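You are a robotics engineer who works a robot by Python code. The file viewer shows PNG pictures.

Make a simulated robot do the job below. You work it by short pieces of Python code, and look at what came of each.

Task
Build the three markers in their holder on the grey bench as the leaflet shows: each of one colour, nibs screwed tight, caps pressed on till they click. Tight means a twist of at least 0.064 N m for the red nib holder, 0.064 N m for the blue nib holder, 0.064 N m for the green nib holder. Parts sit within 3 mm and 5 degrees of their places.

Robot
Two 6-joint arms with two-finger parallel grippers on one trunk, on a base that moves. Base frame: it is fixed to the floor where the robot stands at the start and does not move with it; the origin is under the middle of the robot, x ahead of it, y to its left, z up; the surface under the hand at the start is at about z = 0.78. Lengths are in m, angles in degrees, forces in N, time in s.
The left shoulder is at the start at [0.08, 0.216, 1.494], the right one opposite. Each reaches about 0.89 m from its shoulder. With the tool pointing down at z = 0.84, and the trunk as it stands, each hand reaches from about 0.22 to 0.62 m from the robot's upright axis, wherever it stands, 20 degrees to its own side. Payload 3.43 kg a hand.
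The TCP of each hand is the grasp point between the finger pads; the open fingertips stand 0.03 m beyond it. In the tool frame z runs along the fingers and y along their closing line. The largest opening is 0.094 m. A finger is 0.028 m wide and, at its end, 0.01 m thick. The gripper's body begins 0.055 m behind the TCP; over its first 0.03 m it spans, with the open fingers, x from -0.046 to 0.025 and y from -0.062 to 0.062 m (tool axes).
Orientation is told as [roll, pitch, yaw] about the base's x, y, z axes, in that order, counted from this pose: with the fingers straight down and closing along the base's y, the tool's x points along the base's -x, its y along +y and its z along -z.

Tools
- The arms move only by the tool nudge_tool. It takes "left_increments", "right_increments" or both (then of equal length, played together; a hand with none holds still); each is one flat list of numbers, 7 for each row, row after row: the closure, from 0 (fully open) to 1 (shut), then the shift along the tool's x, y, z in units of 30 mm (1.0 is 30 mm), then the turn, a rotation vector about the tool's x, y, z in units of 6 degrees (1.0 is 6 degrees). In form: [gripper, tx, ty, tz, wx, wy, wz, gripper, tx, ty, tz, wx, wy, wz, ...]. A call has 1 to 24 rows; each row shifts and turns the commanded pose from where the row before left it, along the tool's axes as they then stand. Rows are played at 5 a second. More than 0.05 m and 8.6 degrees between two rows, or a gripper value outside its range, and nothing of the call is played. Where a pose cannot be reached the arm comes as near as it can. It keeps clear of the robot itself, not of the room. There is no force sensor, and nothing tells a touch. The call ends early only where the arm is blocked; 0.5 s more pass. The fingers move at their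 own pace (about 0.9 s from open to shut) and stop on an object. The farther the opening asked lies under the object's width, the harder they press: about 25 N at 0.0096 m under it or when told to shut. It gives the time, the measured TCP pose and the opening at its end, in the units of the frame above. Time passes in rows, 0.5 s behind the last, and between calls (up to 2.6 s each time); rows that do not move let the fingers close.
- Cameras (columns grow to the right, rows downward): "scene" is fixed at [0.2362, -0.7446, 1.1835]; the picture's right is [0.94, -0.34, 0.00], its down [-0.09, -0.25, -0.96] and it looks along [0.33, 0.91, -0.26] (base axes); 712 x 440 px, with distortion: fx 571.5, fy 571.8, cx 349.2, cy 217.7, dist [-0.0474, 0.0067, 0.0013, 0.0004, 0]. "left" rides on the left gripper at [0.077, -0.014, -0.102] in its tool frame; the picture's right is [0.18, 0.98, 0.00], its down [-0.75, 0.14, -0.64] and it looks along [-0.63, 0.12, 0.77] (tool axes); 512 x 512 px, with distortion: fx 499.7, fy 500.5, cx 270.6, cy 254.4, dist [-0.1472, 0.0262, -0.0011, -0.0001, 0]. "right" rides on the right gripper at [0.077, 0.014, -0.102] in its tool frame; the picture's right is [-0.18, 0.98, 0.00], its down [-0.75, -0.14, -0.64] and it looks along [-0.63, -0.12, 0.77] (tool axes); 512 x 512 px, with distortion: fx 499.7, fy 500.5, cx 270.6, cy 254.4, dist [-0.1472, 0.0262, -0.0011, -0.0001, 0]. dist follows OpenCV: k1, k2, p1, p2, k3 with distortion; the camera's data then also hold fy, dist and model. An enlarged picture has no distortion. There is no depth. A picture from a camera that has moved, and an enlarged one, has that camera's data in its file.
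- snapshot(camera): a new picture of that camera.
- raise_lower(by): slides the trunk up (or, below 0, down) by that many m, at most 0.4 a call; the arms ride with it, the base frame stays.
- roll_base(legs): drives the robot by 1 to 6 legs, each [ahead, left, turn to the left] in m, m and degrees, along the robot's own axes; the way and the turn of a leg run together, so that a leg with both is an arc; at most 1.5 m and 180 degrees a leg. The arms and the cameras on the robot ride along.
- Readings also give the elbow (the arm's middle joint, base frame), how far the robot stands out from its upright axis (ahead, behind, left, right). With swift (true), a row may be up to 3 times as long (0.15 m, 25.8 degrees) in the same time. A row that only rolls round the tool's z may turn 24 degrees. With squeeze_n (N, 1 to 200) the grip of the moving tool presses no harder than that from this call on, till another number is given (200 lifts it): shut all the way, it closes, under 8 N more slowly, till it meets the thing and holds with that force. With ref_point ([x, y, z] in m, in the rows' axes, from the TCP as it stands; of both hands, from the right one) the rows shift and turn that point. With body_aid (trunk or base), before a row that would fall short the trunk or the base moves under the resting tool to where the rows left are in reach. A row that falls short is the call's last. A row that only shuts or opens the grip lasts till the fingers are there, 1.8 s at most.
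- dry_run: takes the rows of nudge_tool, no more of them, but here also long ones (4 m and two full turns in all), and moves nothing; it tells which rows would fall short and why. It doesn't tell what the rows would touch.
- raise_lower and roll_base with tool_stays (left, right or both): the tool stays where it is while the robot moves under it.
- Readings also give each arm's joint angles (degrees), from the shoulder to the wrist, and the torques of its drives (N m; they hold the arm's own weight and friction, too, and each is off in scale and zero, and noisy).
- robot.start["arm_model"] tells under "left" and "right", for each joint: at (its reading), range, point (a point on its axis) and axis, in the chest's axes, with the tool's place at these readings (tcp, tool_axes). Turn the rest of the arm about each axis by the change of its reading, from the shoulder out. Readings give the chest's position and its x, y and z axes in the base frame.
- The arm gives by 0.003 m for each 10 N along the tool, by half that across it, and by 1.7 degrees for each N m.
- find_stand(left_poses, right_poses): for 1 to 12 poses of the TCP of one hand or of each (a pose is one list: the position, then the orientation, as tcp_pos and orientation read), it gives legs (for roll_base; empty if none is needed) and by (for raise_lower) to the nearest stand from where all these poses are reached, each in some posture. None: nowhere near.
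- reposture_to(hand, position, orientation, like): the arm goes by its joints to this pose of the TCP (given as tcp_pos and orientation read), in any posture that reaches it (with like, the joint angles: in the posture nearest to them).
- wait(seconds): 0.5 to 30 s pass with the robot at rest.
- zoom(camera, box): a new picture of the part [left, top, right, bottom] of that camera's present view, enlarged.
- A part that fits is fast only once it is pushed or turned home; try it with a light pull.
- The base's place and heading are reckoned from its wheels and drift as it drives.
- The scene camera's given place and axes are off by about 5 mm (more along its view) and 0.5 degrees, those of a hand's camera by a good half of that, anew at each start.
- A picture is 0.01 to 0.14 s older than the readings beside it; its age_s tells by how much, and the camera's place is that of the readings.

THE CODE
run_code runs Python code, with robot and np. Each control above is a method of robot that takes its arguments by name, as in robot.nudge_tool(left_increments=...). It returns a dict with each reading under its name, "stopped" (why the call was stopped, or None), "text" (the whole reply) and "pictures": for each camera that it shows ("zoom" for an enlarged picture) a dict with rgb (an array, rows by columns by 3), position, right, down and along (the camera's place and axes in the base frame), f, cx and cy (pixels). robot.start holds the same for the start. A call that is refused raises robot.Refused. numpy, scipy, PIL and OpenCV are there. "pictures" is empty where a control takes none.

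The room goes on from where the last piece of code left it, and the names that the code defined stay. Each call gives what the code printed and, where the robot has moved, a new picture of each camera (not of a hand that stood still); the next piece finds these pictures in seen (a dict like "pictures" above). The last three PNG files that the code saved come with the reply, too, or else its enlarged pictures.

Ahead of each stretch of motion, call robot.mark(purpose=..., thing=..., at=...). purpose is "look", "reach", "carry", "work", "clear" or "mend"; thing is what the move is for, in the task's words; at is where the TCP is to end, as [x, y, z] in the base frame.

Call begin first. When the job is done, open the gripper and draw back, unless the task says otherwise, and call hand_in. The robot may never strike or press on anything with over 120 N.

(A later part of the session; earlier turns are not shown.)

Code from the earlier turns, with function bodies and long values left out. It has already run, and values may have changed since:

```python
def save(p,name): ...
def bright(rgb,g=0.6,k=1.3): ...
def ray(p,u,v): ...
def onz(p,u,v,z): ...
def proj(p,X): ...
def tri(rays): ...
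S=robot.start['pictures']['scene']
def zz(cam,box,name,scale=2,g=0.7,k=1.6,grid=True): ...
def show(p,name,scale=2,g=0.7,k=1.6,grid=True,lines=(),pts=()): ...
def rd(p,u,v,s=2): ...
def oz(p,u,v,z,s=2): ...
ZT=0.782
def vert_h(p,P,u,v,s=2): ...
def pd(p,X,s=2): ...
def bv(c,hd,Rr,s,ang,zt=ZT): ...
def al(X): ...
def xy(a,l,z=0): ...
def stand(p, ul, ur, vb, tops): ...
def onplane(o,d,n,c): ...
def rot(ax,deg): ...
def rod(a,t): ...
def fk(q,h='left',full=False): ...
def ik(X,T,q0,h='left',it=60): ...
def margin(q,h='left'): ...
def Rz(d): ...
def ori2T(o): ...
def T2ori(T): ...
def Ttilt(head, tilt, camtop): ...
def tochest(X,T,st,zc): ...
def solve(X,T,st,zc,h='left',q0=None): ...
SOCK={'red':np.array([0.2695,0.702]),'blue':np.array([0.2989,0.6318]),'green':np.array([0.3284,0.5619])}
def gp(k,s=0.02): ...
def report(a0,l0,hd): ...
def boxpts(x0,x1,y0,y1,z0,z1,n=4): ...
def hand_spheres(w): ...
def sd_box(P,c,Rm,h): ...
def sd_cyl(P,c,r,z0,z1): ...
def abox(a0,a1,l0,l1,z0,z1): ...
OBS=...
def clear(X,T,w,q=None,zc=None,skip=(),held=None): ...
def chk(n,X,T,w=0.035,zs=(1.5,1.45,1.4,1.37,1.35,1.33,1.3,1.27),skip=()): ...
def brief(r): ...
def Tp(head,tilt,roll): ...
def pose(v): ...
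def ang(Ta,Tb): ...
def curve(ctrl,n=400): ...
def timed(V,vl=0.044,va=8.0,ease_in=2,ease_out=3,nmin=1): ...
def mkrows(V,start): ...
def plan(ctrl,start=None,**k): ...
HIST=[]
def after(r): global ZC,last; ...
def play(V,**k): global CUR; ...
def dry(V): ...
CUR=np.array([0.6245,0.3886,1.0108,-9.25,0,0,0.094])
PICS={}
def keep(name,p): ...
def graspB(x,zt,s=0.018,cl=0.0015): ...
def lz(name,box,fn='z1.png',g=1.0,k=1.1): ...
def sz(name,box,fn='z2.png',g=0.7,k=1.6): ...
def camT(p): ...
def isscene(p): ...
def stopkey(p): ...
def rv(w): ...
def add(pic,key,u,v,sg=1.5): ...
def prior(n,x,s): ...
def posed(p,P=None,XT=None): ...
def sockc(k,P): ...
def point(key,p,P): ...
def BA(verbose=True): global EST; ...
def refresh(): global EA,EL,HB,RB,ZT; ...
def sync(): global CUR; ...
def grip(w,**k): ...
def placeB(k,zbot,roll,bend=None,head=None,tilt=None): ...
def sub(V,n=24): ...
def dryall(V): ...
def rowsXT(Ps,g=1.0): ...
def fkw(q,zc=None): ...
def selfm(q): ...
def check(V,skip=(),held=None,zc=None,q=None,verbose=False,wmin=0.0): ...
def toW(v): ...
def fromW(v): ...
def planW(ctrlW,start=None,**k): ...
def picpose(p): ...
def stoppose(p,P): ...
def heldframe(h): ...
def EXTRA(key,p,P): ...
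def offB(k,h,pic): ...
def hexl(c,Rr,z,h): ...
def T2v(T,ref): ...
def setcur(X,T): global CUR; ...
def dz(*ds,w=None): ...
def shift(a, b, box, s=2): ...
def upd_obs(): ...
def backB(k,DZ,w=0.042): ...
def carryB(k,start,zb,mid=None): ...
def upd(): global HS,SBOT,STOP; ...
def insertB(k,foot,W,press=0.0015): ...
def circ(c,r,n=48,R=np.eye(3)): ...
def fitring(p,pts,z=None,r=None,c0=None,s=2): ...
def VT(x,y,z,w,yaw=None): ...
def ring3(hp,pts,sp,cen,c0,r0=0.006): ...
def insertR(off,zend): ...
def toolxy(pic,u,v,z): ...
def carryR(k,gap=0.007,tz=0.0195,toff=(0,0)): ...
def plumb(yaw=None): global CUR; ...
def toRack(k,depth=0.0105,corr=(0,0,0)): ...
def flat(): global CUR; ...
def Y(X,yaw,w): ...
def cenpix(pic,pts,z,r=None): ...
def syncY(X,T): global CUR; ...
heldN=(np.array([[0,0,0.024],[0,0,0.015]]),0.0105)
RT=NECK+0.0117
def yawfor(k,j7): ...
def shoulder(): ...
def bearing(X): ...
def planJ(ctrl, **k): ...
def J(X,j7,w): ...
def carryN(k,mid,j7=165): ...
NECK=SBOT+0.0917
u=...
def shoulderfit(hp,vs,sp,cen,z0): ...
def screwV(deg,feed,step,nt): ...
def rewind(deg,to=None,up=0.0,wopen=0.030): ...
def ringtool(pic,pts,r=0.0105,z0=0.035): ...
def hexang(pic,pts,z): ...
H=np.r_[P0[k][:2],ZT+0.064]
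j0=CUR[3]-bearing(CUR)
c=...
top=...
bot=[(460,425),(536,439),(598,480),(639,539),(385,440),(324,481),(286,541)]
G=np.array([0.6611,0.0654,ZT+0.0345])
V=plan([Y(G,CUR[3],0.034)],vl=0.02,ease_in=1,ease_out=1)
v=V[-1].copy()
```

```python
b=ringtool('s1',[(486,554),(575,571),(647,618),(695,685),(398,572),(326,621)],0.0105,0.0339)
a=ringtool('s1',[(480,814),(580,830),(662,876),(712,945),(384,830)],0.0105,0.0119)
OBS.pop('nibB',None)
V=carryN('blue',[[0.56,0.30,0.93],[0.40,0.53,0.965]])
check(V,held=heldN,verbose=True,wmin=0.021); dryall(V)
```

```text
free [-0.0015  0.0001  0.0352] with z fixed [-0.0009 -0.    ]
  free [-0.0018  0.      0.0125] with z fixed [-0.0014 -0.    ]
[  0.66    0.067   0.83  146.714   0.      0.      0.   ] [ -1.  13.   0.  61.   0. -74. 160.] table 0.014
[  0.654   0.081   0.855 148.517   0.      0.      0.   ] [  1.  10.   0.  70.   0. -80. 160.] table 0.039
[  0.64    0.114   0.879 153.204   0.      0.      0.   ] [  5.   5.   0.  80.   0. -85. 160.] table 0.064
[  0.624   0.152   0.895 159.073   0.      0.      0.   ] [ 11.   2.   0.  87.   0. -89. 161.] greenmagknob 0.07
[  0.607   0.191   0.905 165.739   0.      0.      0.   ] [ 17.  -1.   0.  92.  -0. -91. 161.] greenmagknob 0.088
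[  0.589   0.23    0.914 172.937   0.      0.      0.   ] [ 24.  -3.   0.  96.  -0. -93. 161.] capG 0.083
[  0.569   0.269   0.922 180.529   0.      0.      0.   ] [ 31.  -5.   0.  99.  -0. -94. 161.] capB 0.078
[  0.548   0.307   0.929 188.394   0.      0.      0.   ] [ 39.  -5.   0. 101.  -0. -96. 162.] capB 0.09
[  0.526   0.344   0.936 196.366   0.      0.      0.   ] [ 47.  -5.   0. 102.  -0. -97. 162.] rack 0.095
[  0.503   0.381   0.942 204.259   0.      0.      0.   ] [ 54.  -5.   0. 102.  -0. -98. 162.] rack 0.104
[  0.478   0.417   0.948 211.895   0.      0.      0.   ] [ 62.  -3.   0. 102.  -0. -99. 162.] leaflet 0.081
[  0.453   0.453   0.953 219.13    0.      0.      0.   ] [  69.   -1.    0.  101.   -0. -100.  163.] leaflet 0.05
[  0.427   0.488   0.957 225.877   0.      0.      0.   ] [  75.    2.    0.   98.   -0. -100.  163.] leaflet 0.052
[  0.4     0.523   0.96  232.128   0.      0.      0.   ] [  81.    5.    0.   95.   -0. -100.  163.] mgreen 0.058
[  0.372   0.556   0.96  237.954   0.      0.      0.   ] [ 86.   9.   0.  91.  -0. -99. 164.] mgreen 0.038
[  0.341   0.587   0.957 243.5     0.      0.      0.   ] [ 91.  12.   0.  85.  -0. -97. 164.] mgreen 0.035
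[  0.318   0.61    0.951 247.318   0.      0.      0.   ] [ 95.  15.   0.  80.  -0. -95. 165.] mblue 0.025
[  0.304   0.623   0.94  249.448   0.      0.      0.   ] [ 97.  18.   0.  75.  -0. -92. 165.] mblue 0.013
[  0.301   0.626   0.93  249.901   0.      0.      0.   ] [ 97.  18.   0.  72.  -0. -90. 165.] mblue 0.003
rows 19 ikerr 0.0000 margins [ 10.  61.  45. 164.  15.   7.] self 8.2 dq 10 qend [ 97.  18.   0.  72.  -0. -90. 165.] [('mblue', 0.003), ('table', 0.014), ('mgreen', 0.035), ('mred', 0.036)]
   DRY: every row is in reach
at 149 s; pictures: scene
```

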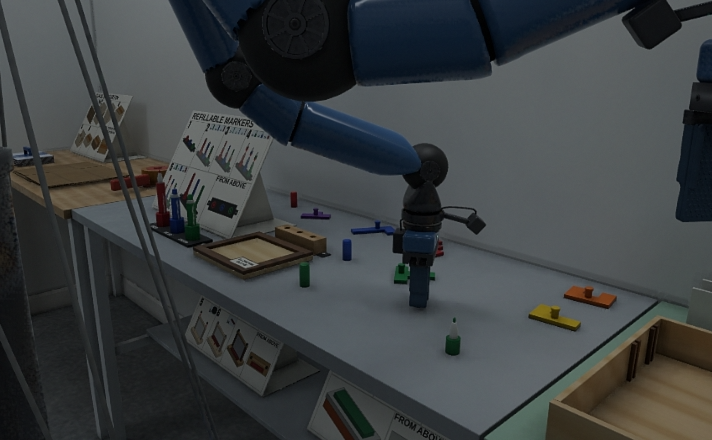

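```python
def carryN(k,mid,j7=165,off=(0,0),zb=0.034):
    E=np.r_[SOCK[k]+np.array(off),RT+0.005+zb]; j0=CUR[3]-bearing(CUR); n=len(mid)
    c=[J(CUR[:3]+[0,0,0.06],j0,0)]+[J(m,j0+(j7-j0)*(i+1)/(n+1),0) for i,m in enumerate(mid)]+[J(E+[0,0,0.022],j7,0),J(E,j7,0)]
    return planJ(c,vl=0.044,va=8.4,ease_in=2,ease_out=3)
V=carryN('blue',[[0.56,0.30,0.93],[0.40,0.53,0.965]],j7=167,off=(0.0004,0.001),zb=0.0345)
robot.mark(purpose='carry',thing='blue nib holder',at=[0.301,0.627,0.912])
r=play(V,squeeze_n=12)
lz('t1',[190,50,350,210],'z1.png'); sz('t2',[152,166,197,206],'z2.png')
```

```text
t 153.3 stopped None tcp [0.3022, 0.626, 0.9313] d(mm) [ 1.  -0.9  0.3] drot [ 0.   0.  -0.3] w 0.0205 
   q [96.9, 18.0, 0.0, 72.7, -0.1, -90.7, 167.0] tq [-0.86, 13.49, 0.03, 6.28, -0.15, -0.04, -0.12] zc 1.5044
at 153 s; pictures: scene, left, z1.png, z2.png
```

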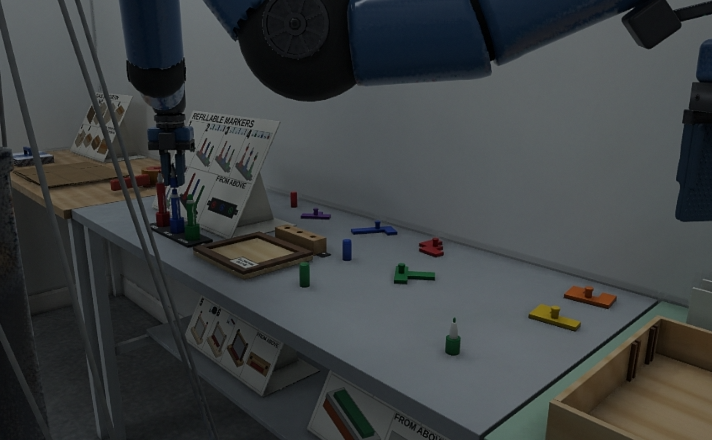

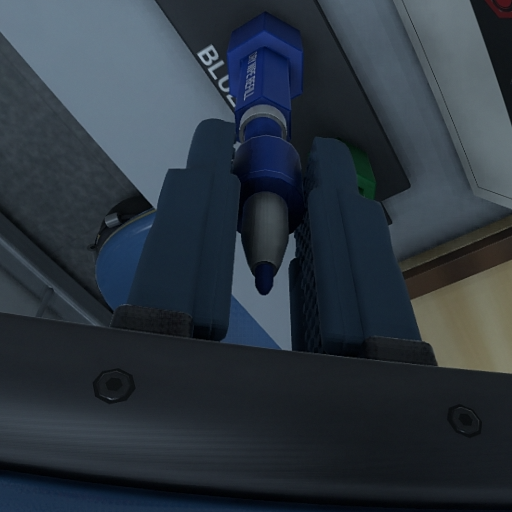

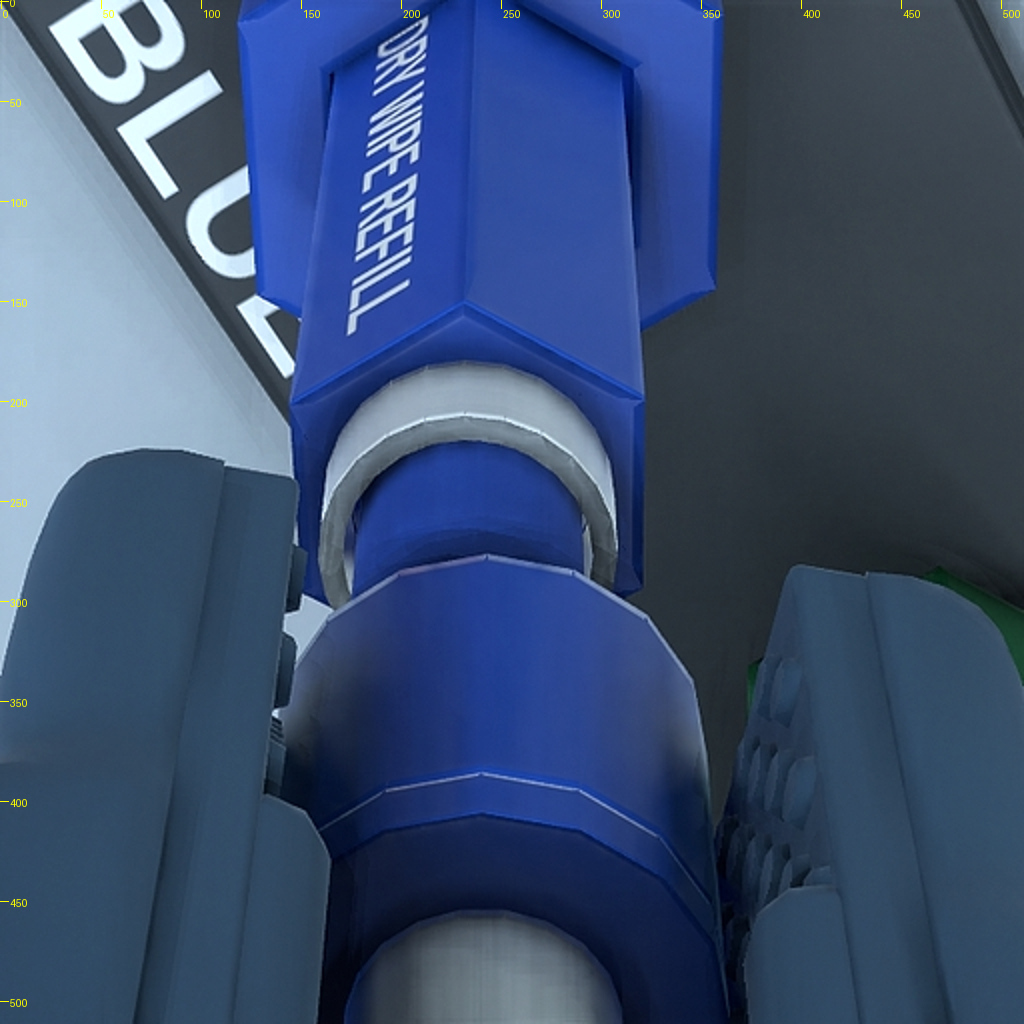

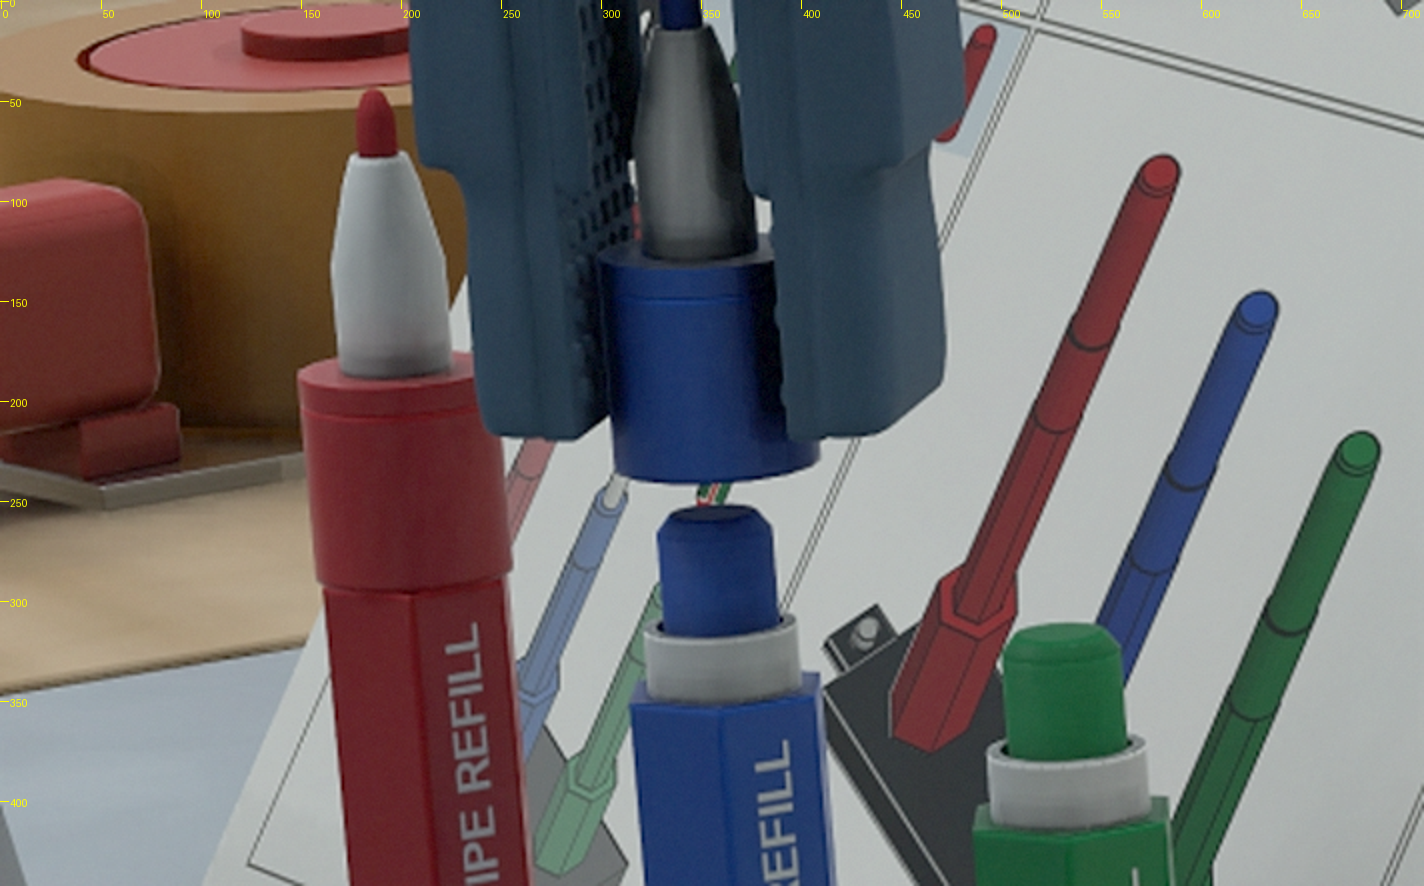

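```python
nk=ring3('t1',[(465,412),(503,417),(540,431),(574,454),(599,483),(614,520),(618,555),(426,417),(388,431),(356,455),(333,487),(321,525),(321,560)],'t2',(719,626),np.r_[SOCK['blue'],NECK],0.008)
rm=ring3('t1',[(486,555),(575,571),(647,618),(695,685),(398,572),(326,621)],'t2',(717.5,462),np.r_[SOCK['blue'],0.897],0.0105)
print('neck-rim',((nk-rm)*1e3).round(2))
Sc=posed(PICS['t2']); print(pd(Sc,nk[:3]),pd(Sc,np.r_[rm[:2],nk[2]]), pd(Sc,np.r_[SOCK['blue'],nk[2]]))
for c,r_ in HIST[-22:-12]: print(c.round(4), r_['left_tcp_pos'])
```

```text
ring [0.3009 0.627  0.8795 0.0078] res 1.3 [ 2. -0.]
  ring [0.3019 0.6253 0.8977 0.0105] res 0.7 [ 0.6 -0. ]
neck-rim [ -0.98   1.71 -18.16  -2.65]
[[720.9507 625.9584]] [[731.5325 628.7096]] [[721.0985 628.242 ]]
[  0.33     0.5564   0.9112 279.5883  -0.0756 256.2748   0.    ] [0.3301, 0.5562, 0.9119]
[  0.33     0.5564   0.9112 279.5883  -0.0756 256.2748   0.036 ] [0.3303, 0.5562, 0.9116]
[  0.5927   0.5019   0.8451 203.2143   0.       0.       0.036 ] [0.5941, 0.503, 0.8461]
[  0.5931   0.5031   0.8151 202.9838   0.       0.       0.    ] [0.5924, 0.5019, 0.8144]
[  0.2715   0.6948   0.9305 253.7072   0.       0.       0.    ] [0.2682, 0.6939, 0.9303]
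[  0.2714   0.6938   0.9131 253.8218   0.       0.       0.    ] [0.273, 0.6921, 0.9138]
[  0.2702   0.694    0.9126 253.8218   0.       0.       0.    ] [0.2723, 0.6932, 0.9124]
[  0.2702   0.694    0.9101 253.8218   0.       0.       0.    ] [0.2723, 0.6933, 0.9124]
[  0.2696   0.6965   0.9091 133.8218   0.       0.       0.    ] [0.2706, 0.6965, 0.9126]
[  0.271    0.694    0.9086 -76.1782   0.       0.       0.    ] [0.2727, 0.6933, 0.9121]
at 153 s; pictures: none, as the robot has not moved
```

```python
a=CUR[:3].copy(); d=np.array([-0.0011,0.0016,0])
V=np.array([Y(a+d+[0,0,-0.003],CUR[3],0),Y(a+d+[0,0,-0.011],CUR[3],0),Y(a+d+[0,0,-0.0172],CUR[3],0)])
r=play(V,squeeze_n=12)
lz('u1',[190,50,350,210],'z1.png'); sz('u2',[152,166,197,206],'z2.png')
```

```text
t 154.2 stopped None tcp [0.3021, 0.6269, 0.9157] d(mm) [ 2.  -1.6  1.9] drot [ 0.4 -0.  -0.2] w 0.0205 
   q [97.0, 18.5, 0.0, 68.9, 0.0, -87.0, 166.9] tq [-0.11, 13.72, 0.25, 6.35, -0.05, -0.18, -0.19] zc 1.5044
at 154 s; pictures: scene, left, z1.png, z2.png
```

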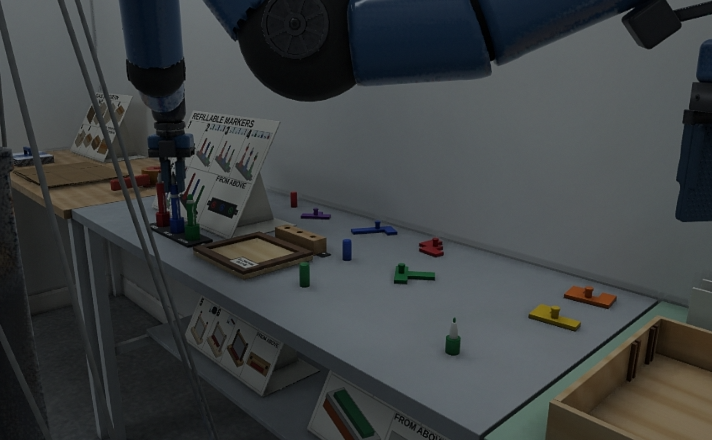

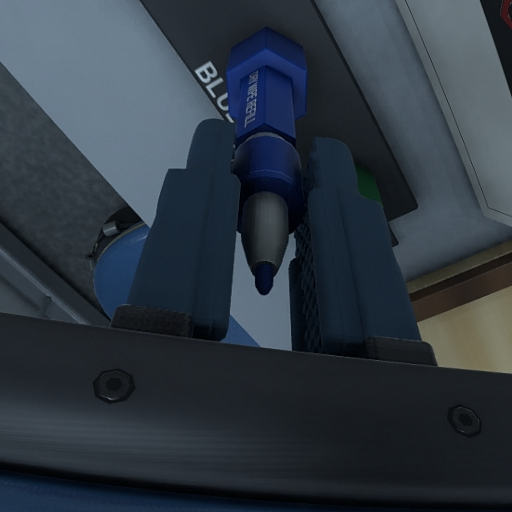

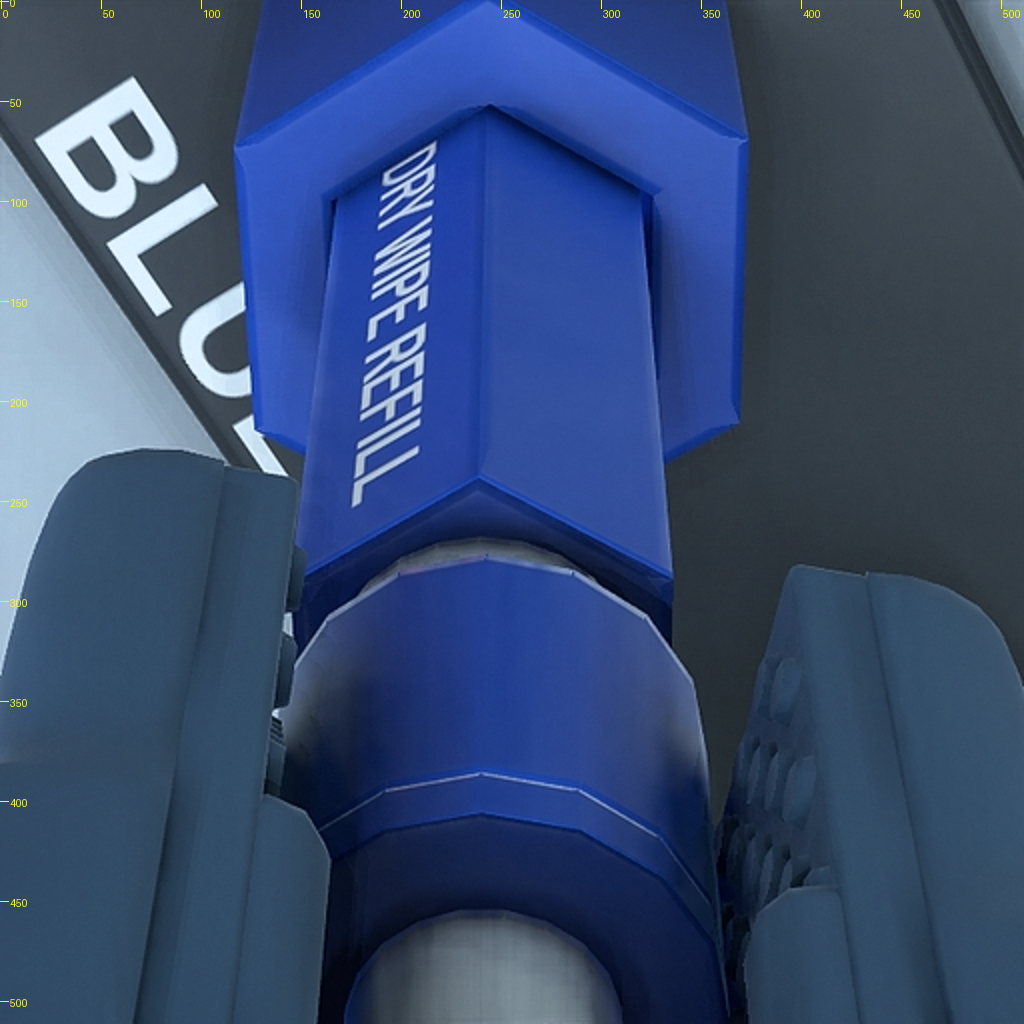

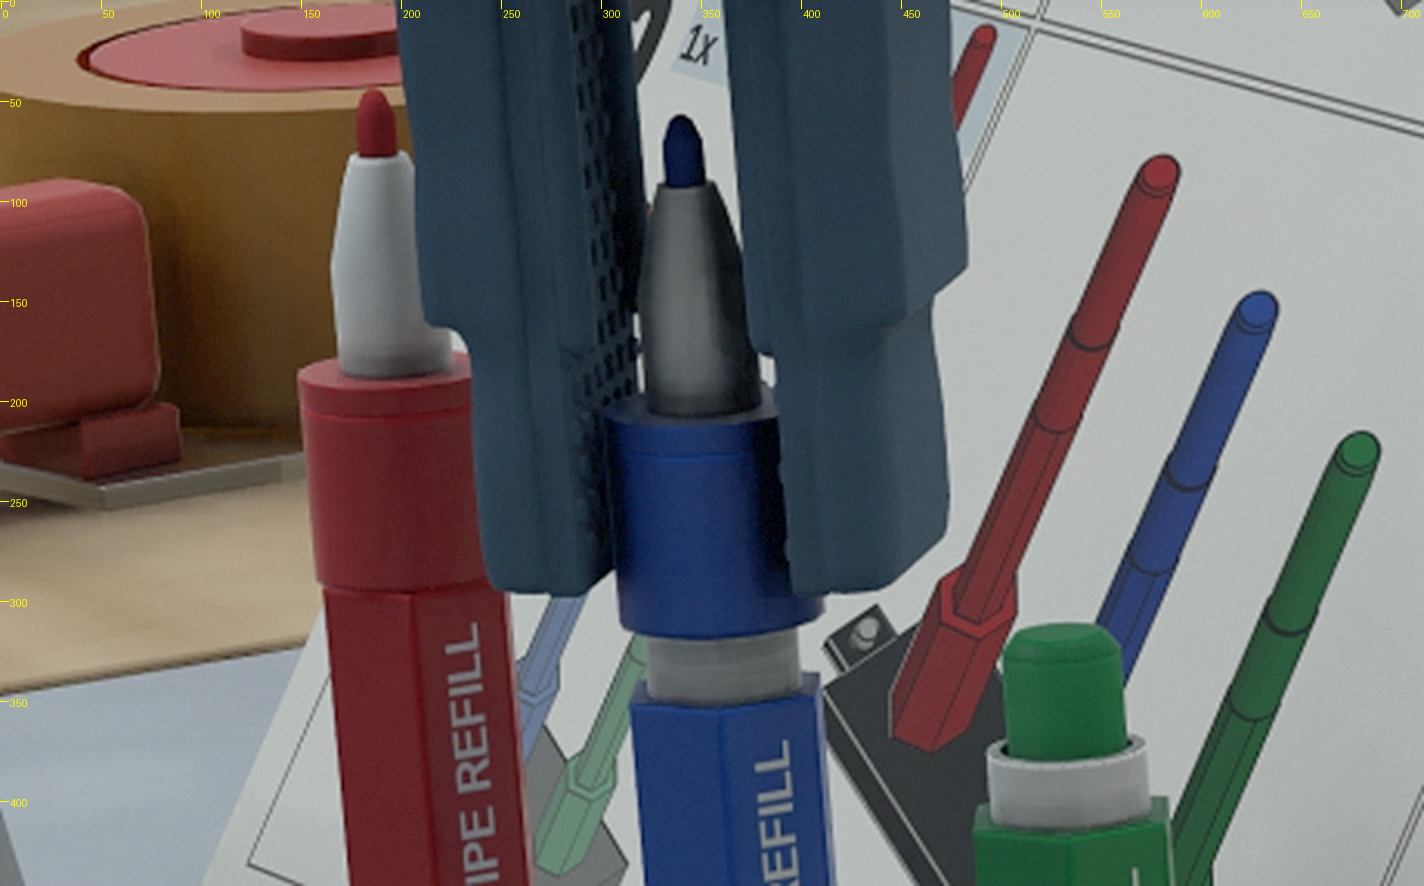

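```python
def tp(pic,u,v,z):
    q=posed(PICS[pic],XT=(np.zeros(3),np.eye(3))); return oz(q,u,v,z)[:2]
def hexc(pic,l,m,r_,z):
    a,b,c=[tp(pic,u,v,z) for u,v in (l,m,r_)]; return (a+c-b), np.linalg.norm(a-c)
rimpts=[(486,555),(575,571),(647,618),(695,685),(398,572),(326,621)]
zr=0.0336
R_=ringtool('t1',rimpts,0.0105,zr)
N_=ringtool('t1',[(465,412),(503,417),(540,431),(574,454),(599,483),(614,520),(618,555),(426,417),(388,431),(356,455),(333,487),(321,525),(321,560)],0.0078,zr+0.0182)
h1=hexc('t1',(291,401),(464,302),(644,400),zr+0.0182+0.007); h2=hexc('u1',(305,578),(481,476),(673,579),zr+0.00085+0.007)
print(h1,h2)
off=N_[:2]+(h2[0]-h1[0])-R_[:2]; X,T=pose(CUR); print('tool',off*1e3,'base',(T@np.r_[off,0])*1e3)
```

```text
free [-0.0013  0.      0.0348] with z fixed [-0.0008 -0.0001]
  free [ 0.0007 -0.0016  0.0515] with z fixed [ 0.0006 -0.0015]
(array([ 0.0006, -0.0015]), np.float64(0.018693456255211318)) (array([-0.0007,  0.0003]), np.float64(0.018019636994855818))
tool [0.125  0.2472] base [0.2738 0.0418 0.    ]
at 154 s; pictures: none, as the robot has not moved
```

```python
a=CUR[:3].copy()
V=np.array([Y(a+[-0.0003,0,-0.0027],CUR[3],0),Y(a+[-0.0003,0,-0.0053],CUR[3],0)])
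r=play(V,squeeze_n=12)
lz('v1',[190,50,350,210],'z1.png'); sz('v2',[152,166,197,206],'z2.png')
```

```text
t 155.0 stopped None tcp [0.301, 0.6275, 0.9123] d(mm) [ 1.2 -1.   3.8] drot [ 0.4 -0.  -0.2] w 0.0205 
   q [97.1, 18.8, 0.0, 67.8, 0.0, -86.2, 166.8] tq [-0.51, 11.68, 0.33, 4.06, -0.09, 0.19, -0.2] zc 1.5036
at 155 s; pictures: scene, left, z1.png, z2.png
```

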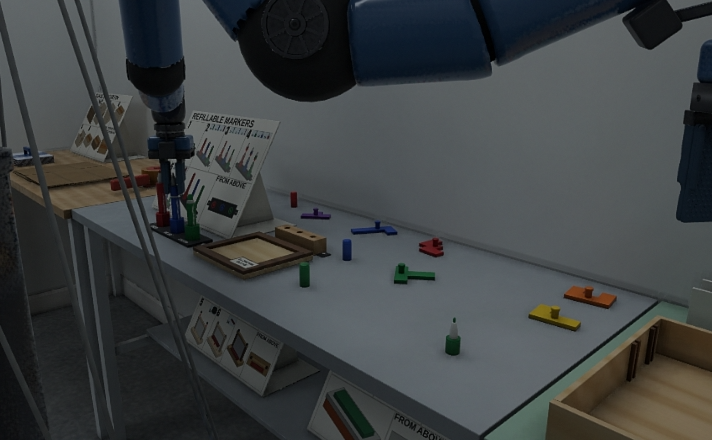

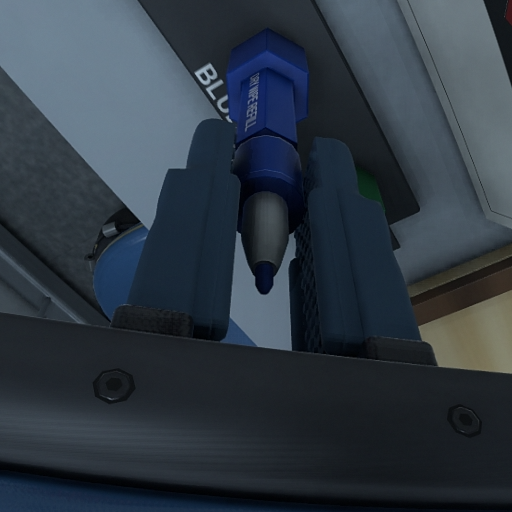

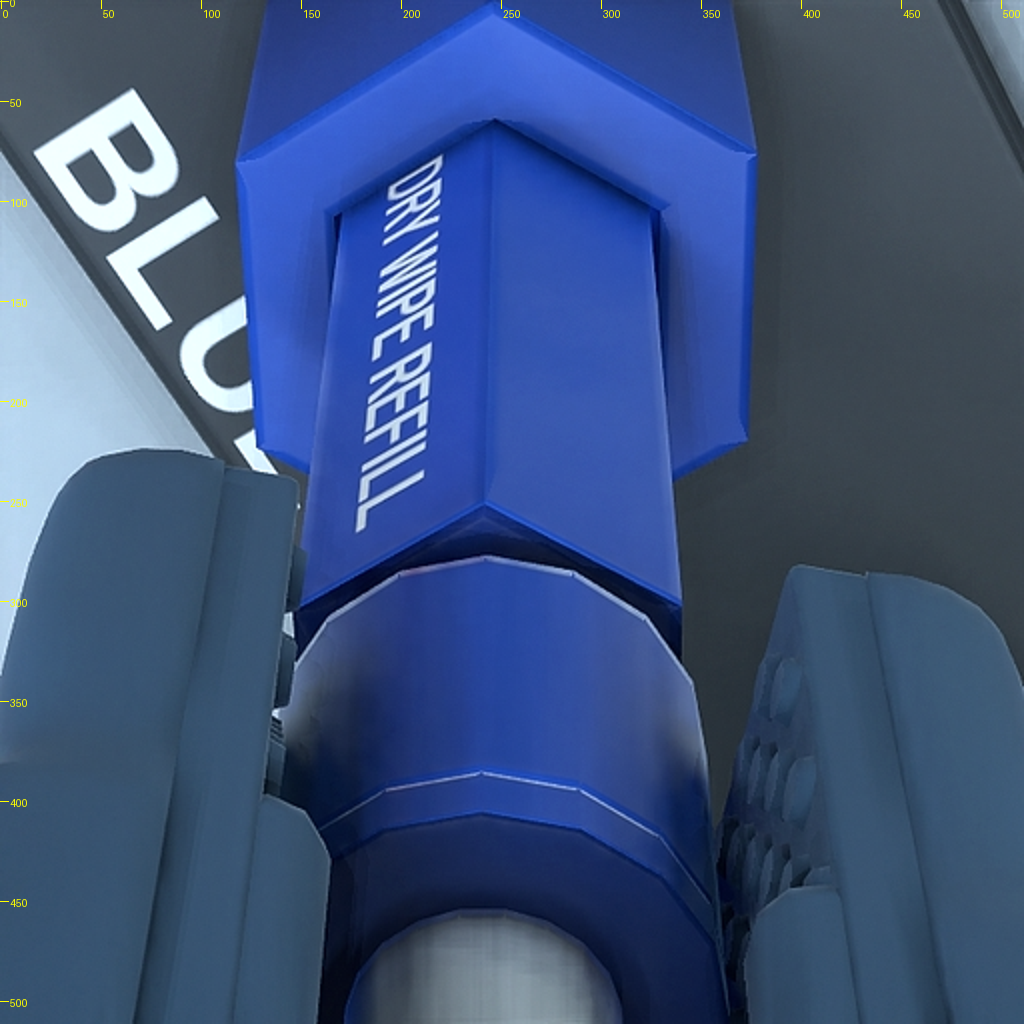

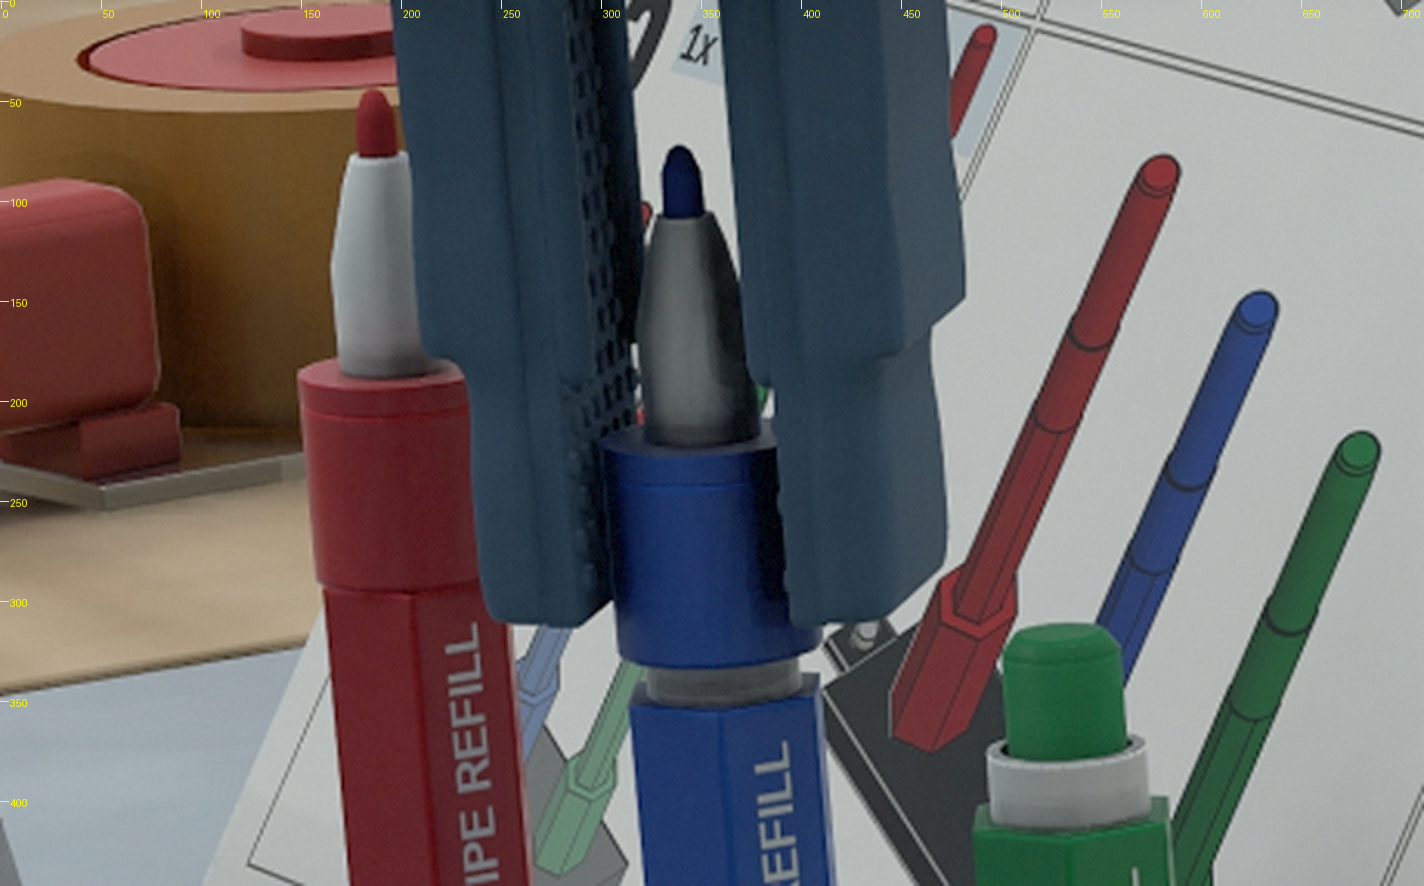

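```python
robot.mark(purpose='work',thing='blue nib holder',at=[0.3005,0.626,0.908])
V=screwV(335,0.0010,21,np.array([-0.0009,0.])); V[:,1]+=np.linspace(0,-0.0007,len(V))
r=play(V,squeeze_n=12)
lz('w1',[190,50,350,210],'z1.png'); sz('w2',[152,166,197,206],'z2.png')
X,T=pose(CUR); print(CUR, X+T@[-0.0009,0,0])
```

```text
t 158.7 stopped None tcp [0.3022, 0.6284, 0.9104] d(mm) [2.7 0.5 2.9] drot [ 0.3  0.  -0.2] w 0.0205 
   q [97.0, 18.8, 0.0, 67.5, -0.1, -86.0, -168.0] tq [-0.77, 11.56, 0.06, 4.14, -0.01, 0.21, -0.15] zc 1.5035
[  0.2995   0.6279   0.9075 -83.1373   0.       0.       0.    ] [0.2996 0.627  0.9075]
at 159 s; pictures: scene, left, z1.png, z2.png
```

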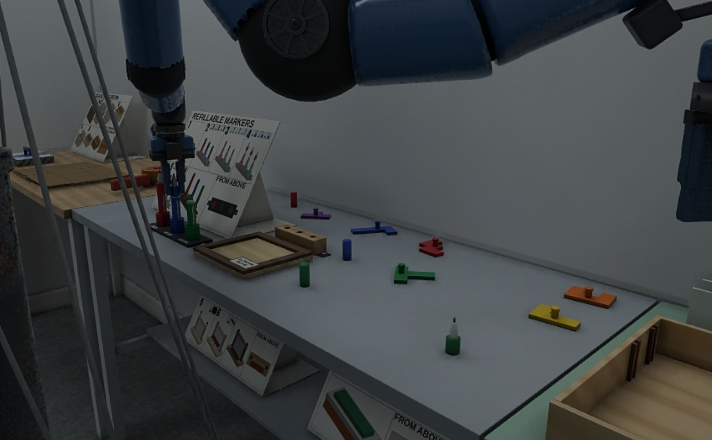

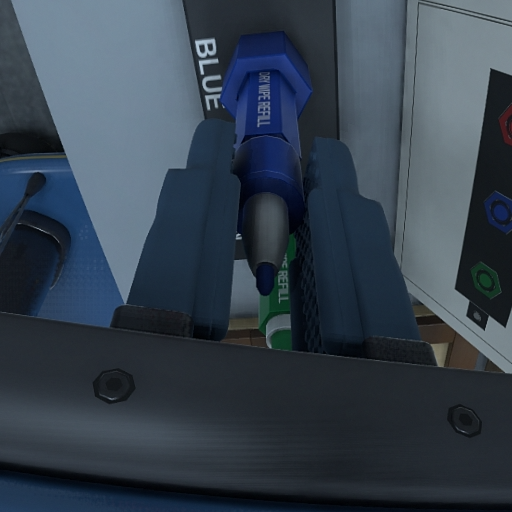

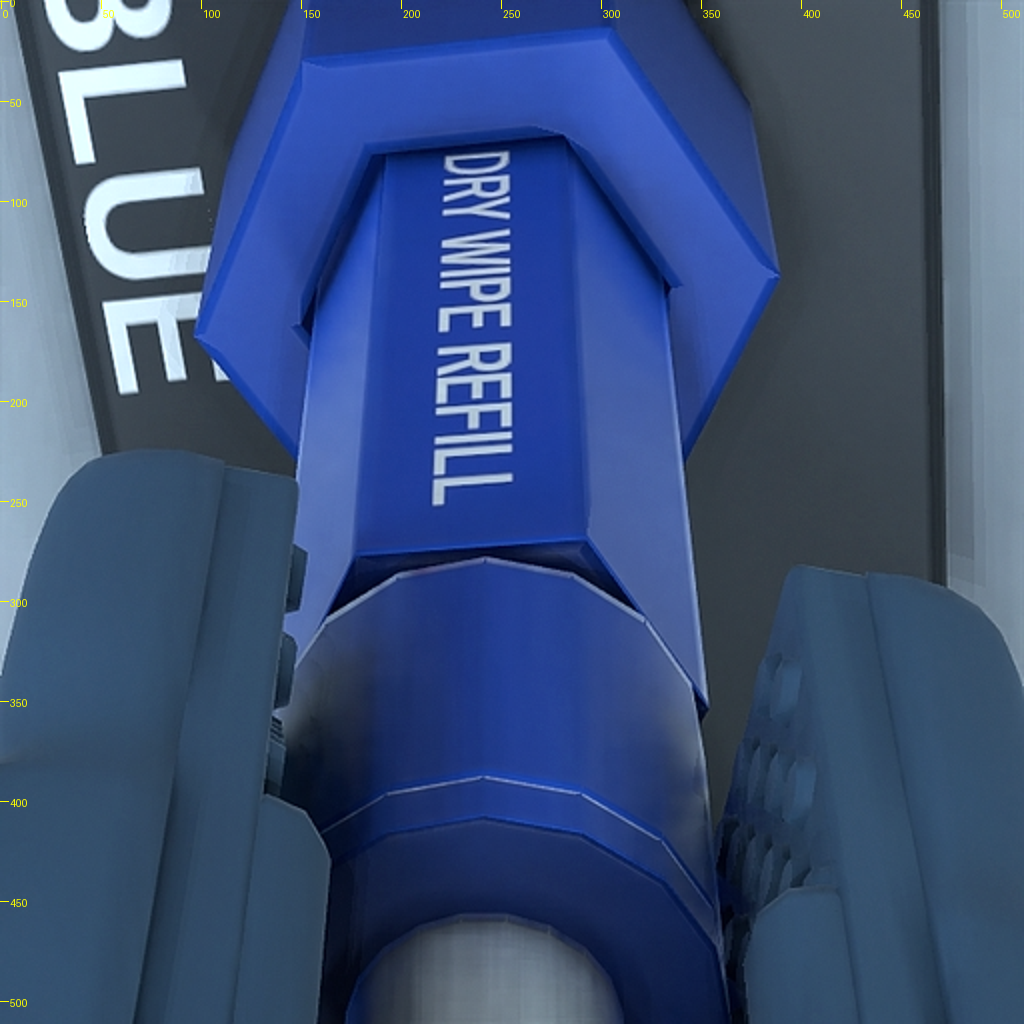

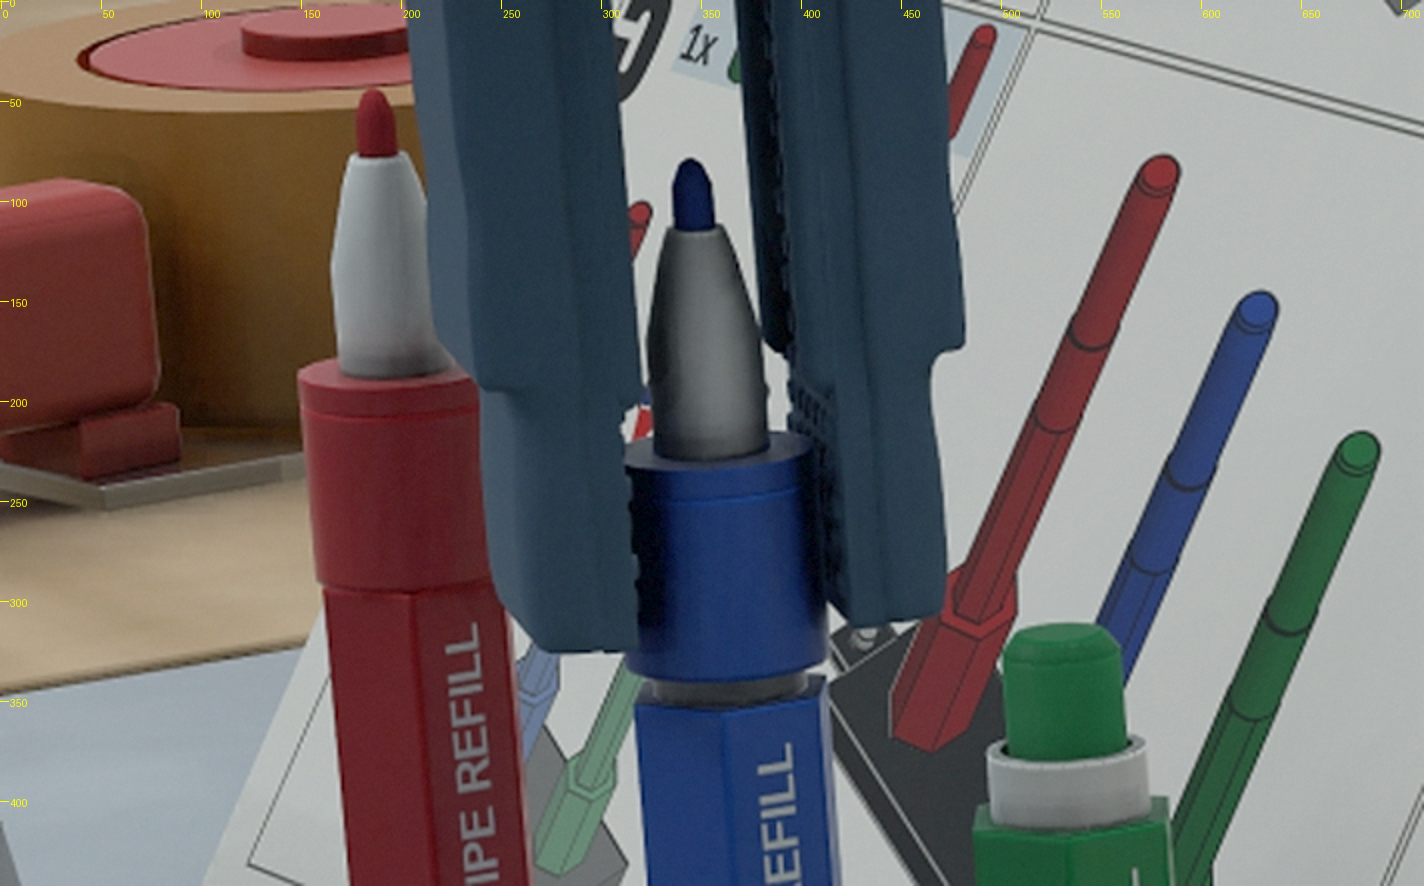

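```python
r=play(rewind(335,to=[0.2998,0.627,0],up=0.0017),squeeze_n=12)
lz('x1',[190,50,350,210],'z1.png')
```

```text
t 163.4 stopped None tcp [0.3031, 0.6262, 0.9102] d(mm) [ 3.3 -0.8  1. ] drot [ 0.1 -0.1  0. ] w 0.0202 
   q [97.1, 18.7, 0.0, 67.6, 0.1, -86.2, 167.0] tq [-0.08, 14.62, 0.33, 6.54, -0.08, -0.16, -0.13] zc 1.5033
at 163 s; pictures: scene, left, z1.png
```

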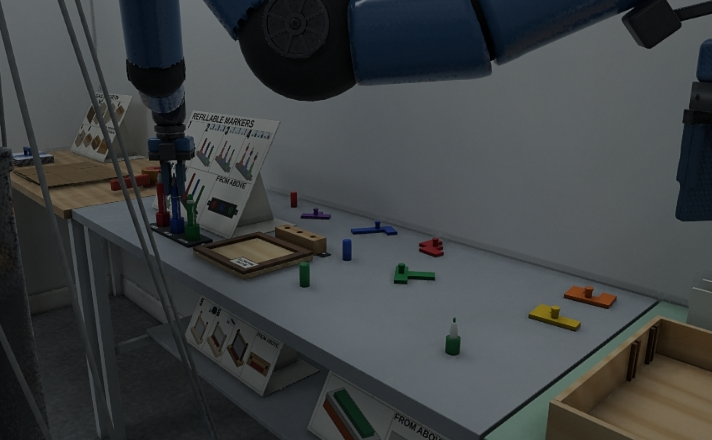

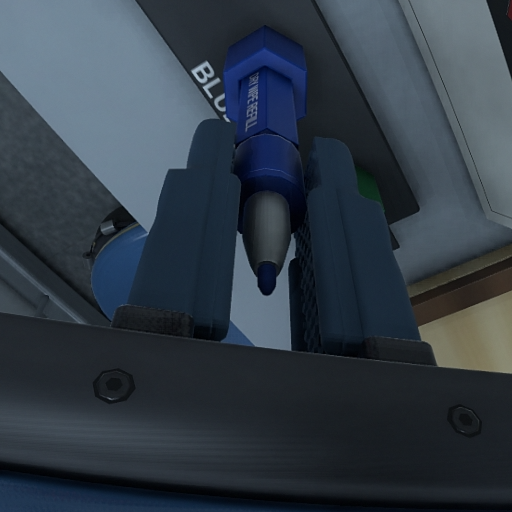

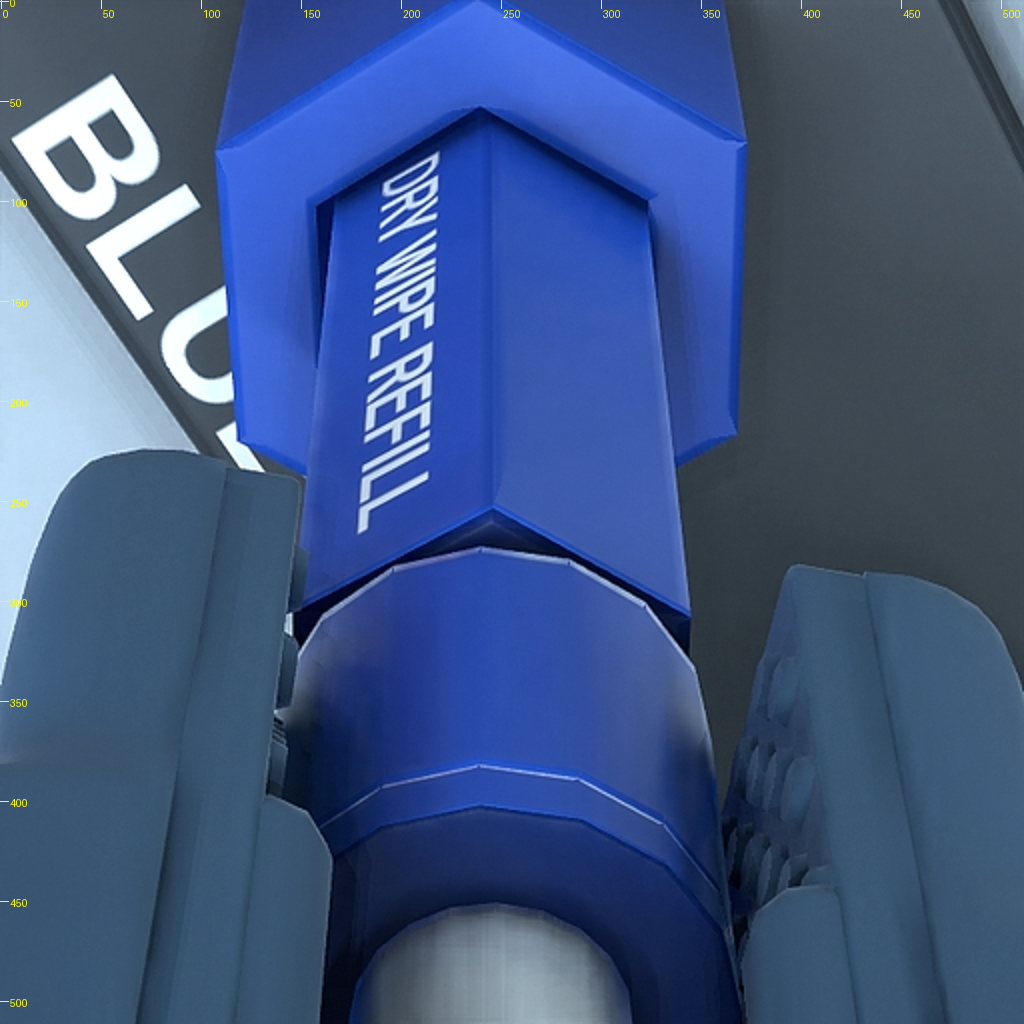

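```python
NT=np.array([-0.0003,0.])
V=screwV(335,0.0017,21,NT); V[:,0]+=np.linspace(0,-0.0008,len(V))
r=play(V,squeeze_n=12)
sz('y2',[152,166,197,206],'z1.png')
X,T=pose(CUR); ax=X+T@[NT[0],0,0]
r=play(rewind(335,to=ax,up=0.0003),squeeze_n=12)
lz('y1',[190,50,350,210],'z4.png')
r=play(screwV(335,0.0016,21,np.array([-0.0001,0.])),squeeze_n=12)
lz('z1',[190,50,350,210],'z2.png'); sz('z2',[152,166,197,206],'z3.png')
```

```text
t 167.0 stopped None tcp [0.3006, 0.6253, 0.9075] d(mm) [ 1.7 -1.7  0. ] drot [ 0.1  0.  -0.3] w 0.0201 
   q [97.1, 18.7, 0.0, 67.3, -0.1, -85.9, -168.3] tq [-0.53, 13.56, 0.13, 5.81, -0.05, -0.15, -0.05] zc 1.5033
t 172.5 stopped None tcp [0.3005, 0.6252, 0.9077] d(mm) [ 1.6 -1.5 -0.1] drot [ 0.   0.1 -0.3] w 0.0201 
   q [97.0, 18.7, 0.0, 67.3, -0.1, -86.0, 166.9] tq [-0.86, 15.13, 0.28, 6.21, -0.09, 0.01, -0.05] zc 1.5033
t 176.0 stopped None tcp [0.3017, 0.6249, 0.9074] d(mm) [ 2.8 -1.8  1.2] drot [ 0.1  0.  -0.5] w 0.0201 
   q [97.0, 18.7, 0.0, 67.1, -0.1, -85.7, -168.4] tq [-0.97, 13.71, 0.05, 5.36, -0.12, -0.15, -0.17] zc 1.5033
at 176 s; pictures: scene, left, z4.png, z2.png, z3.png
```

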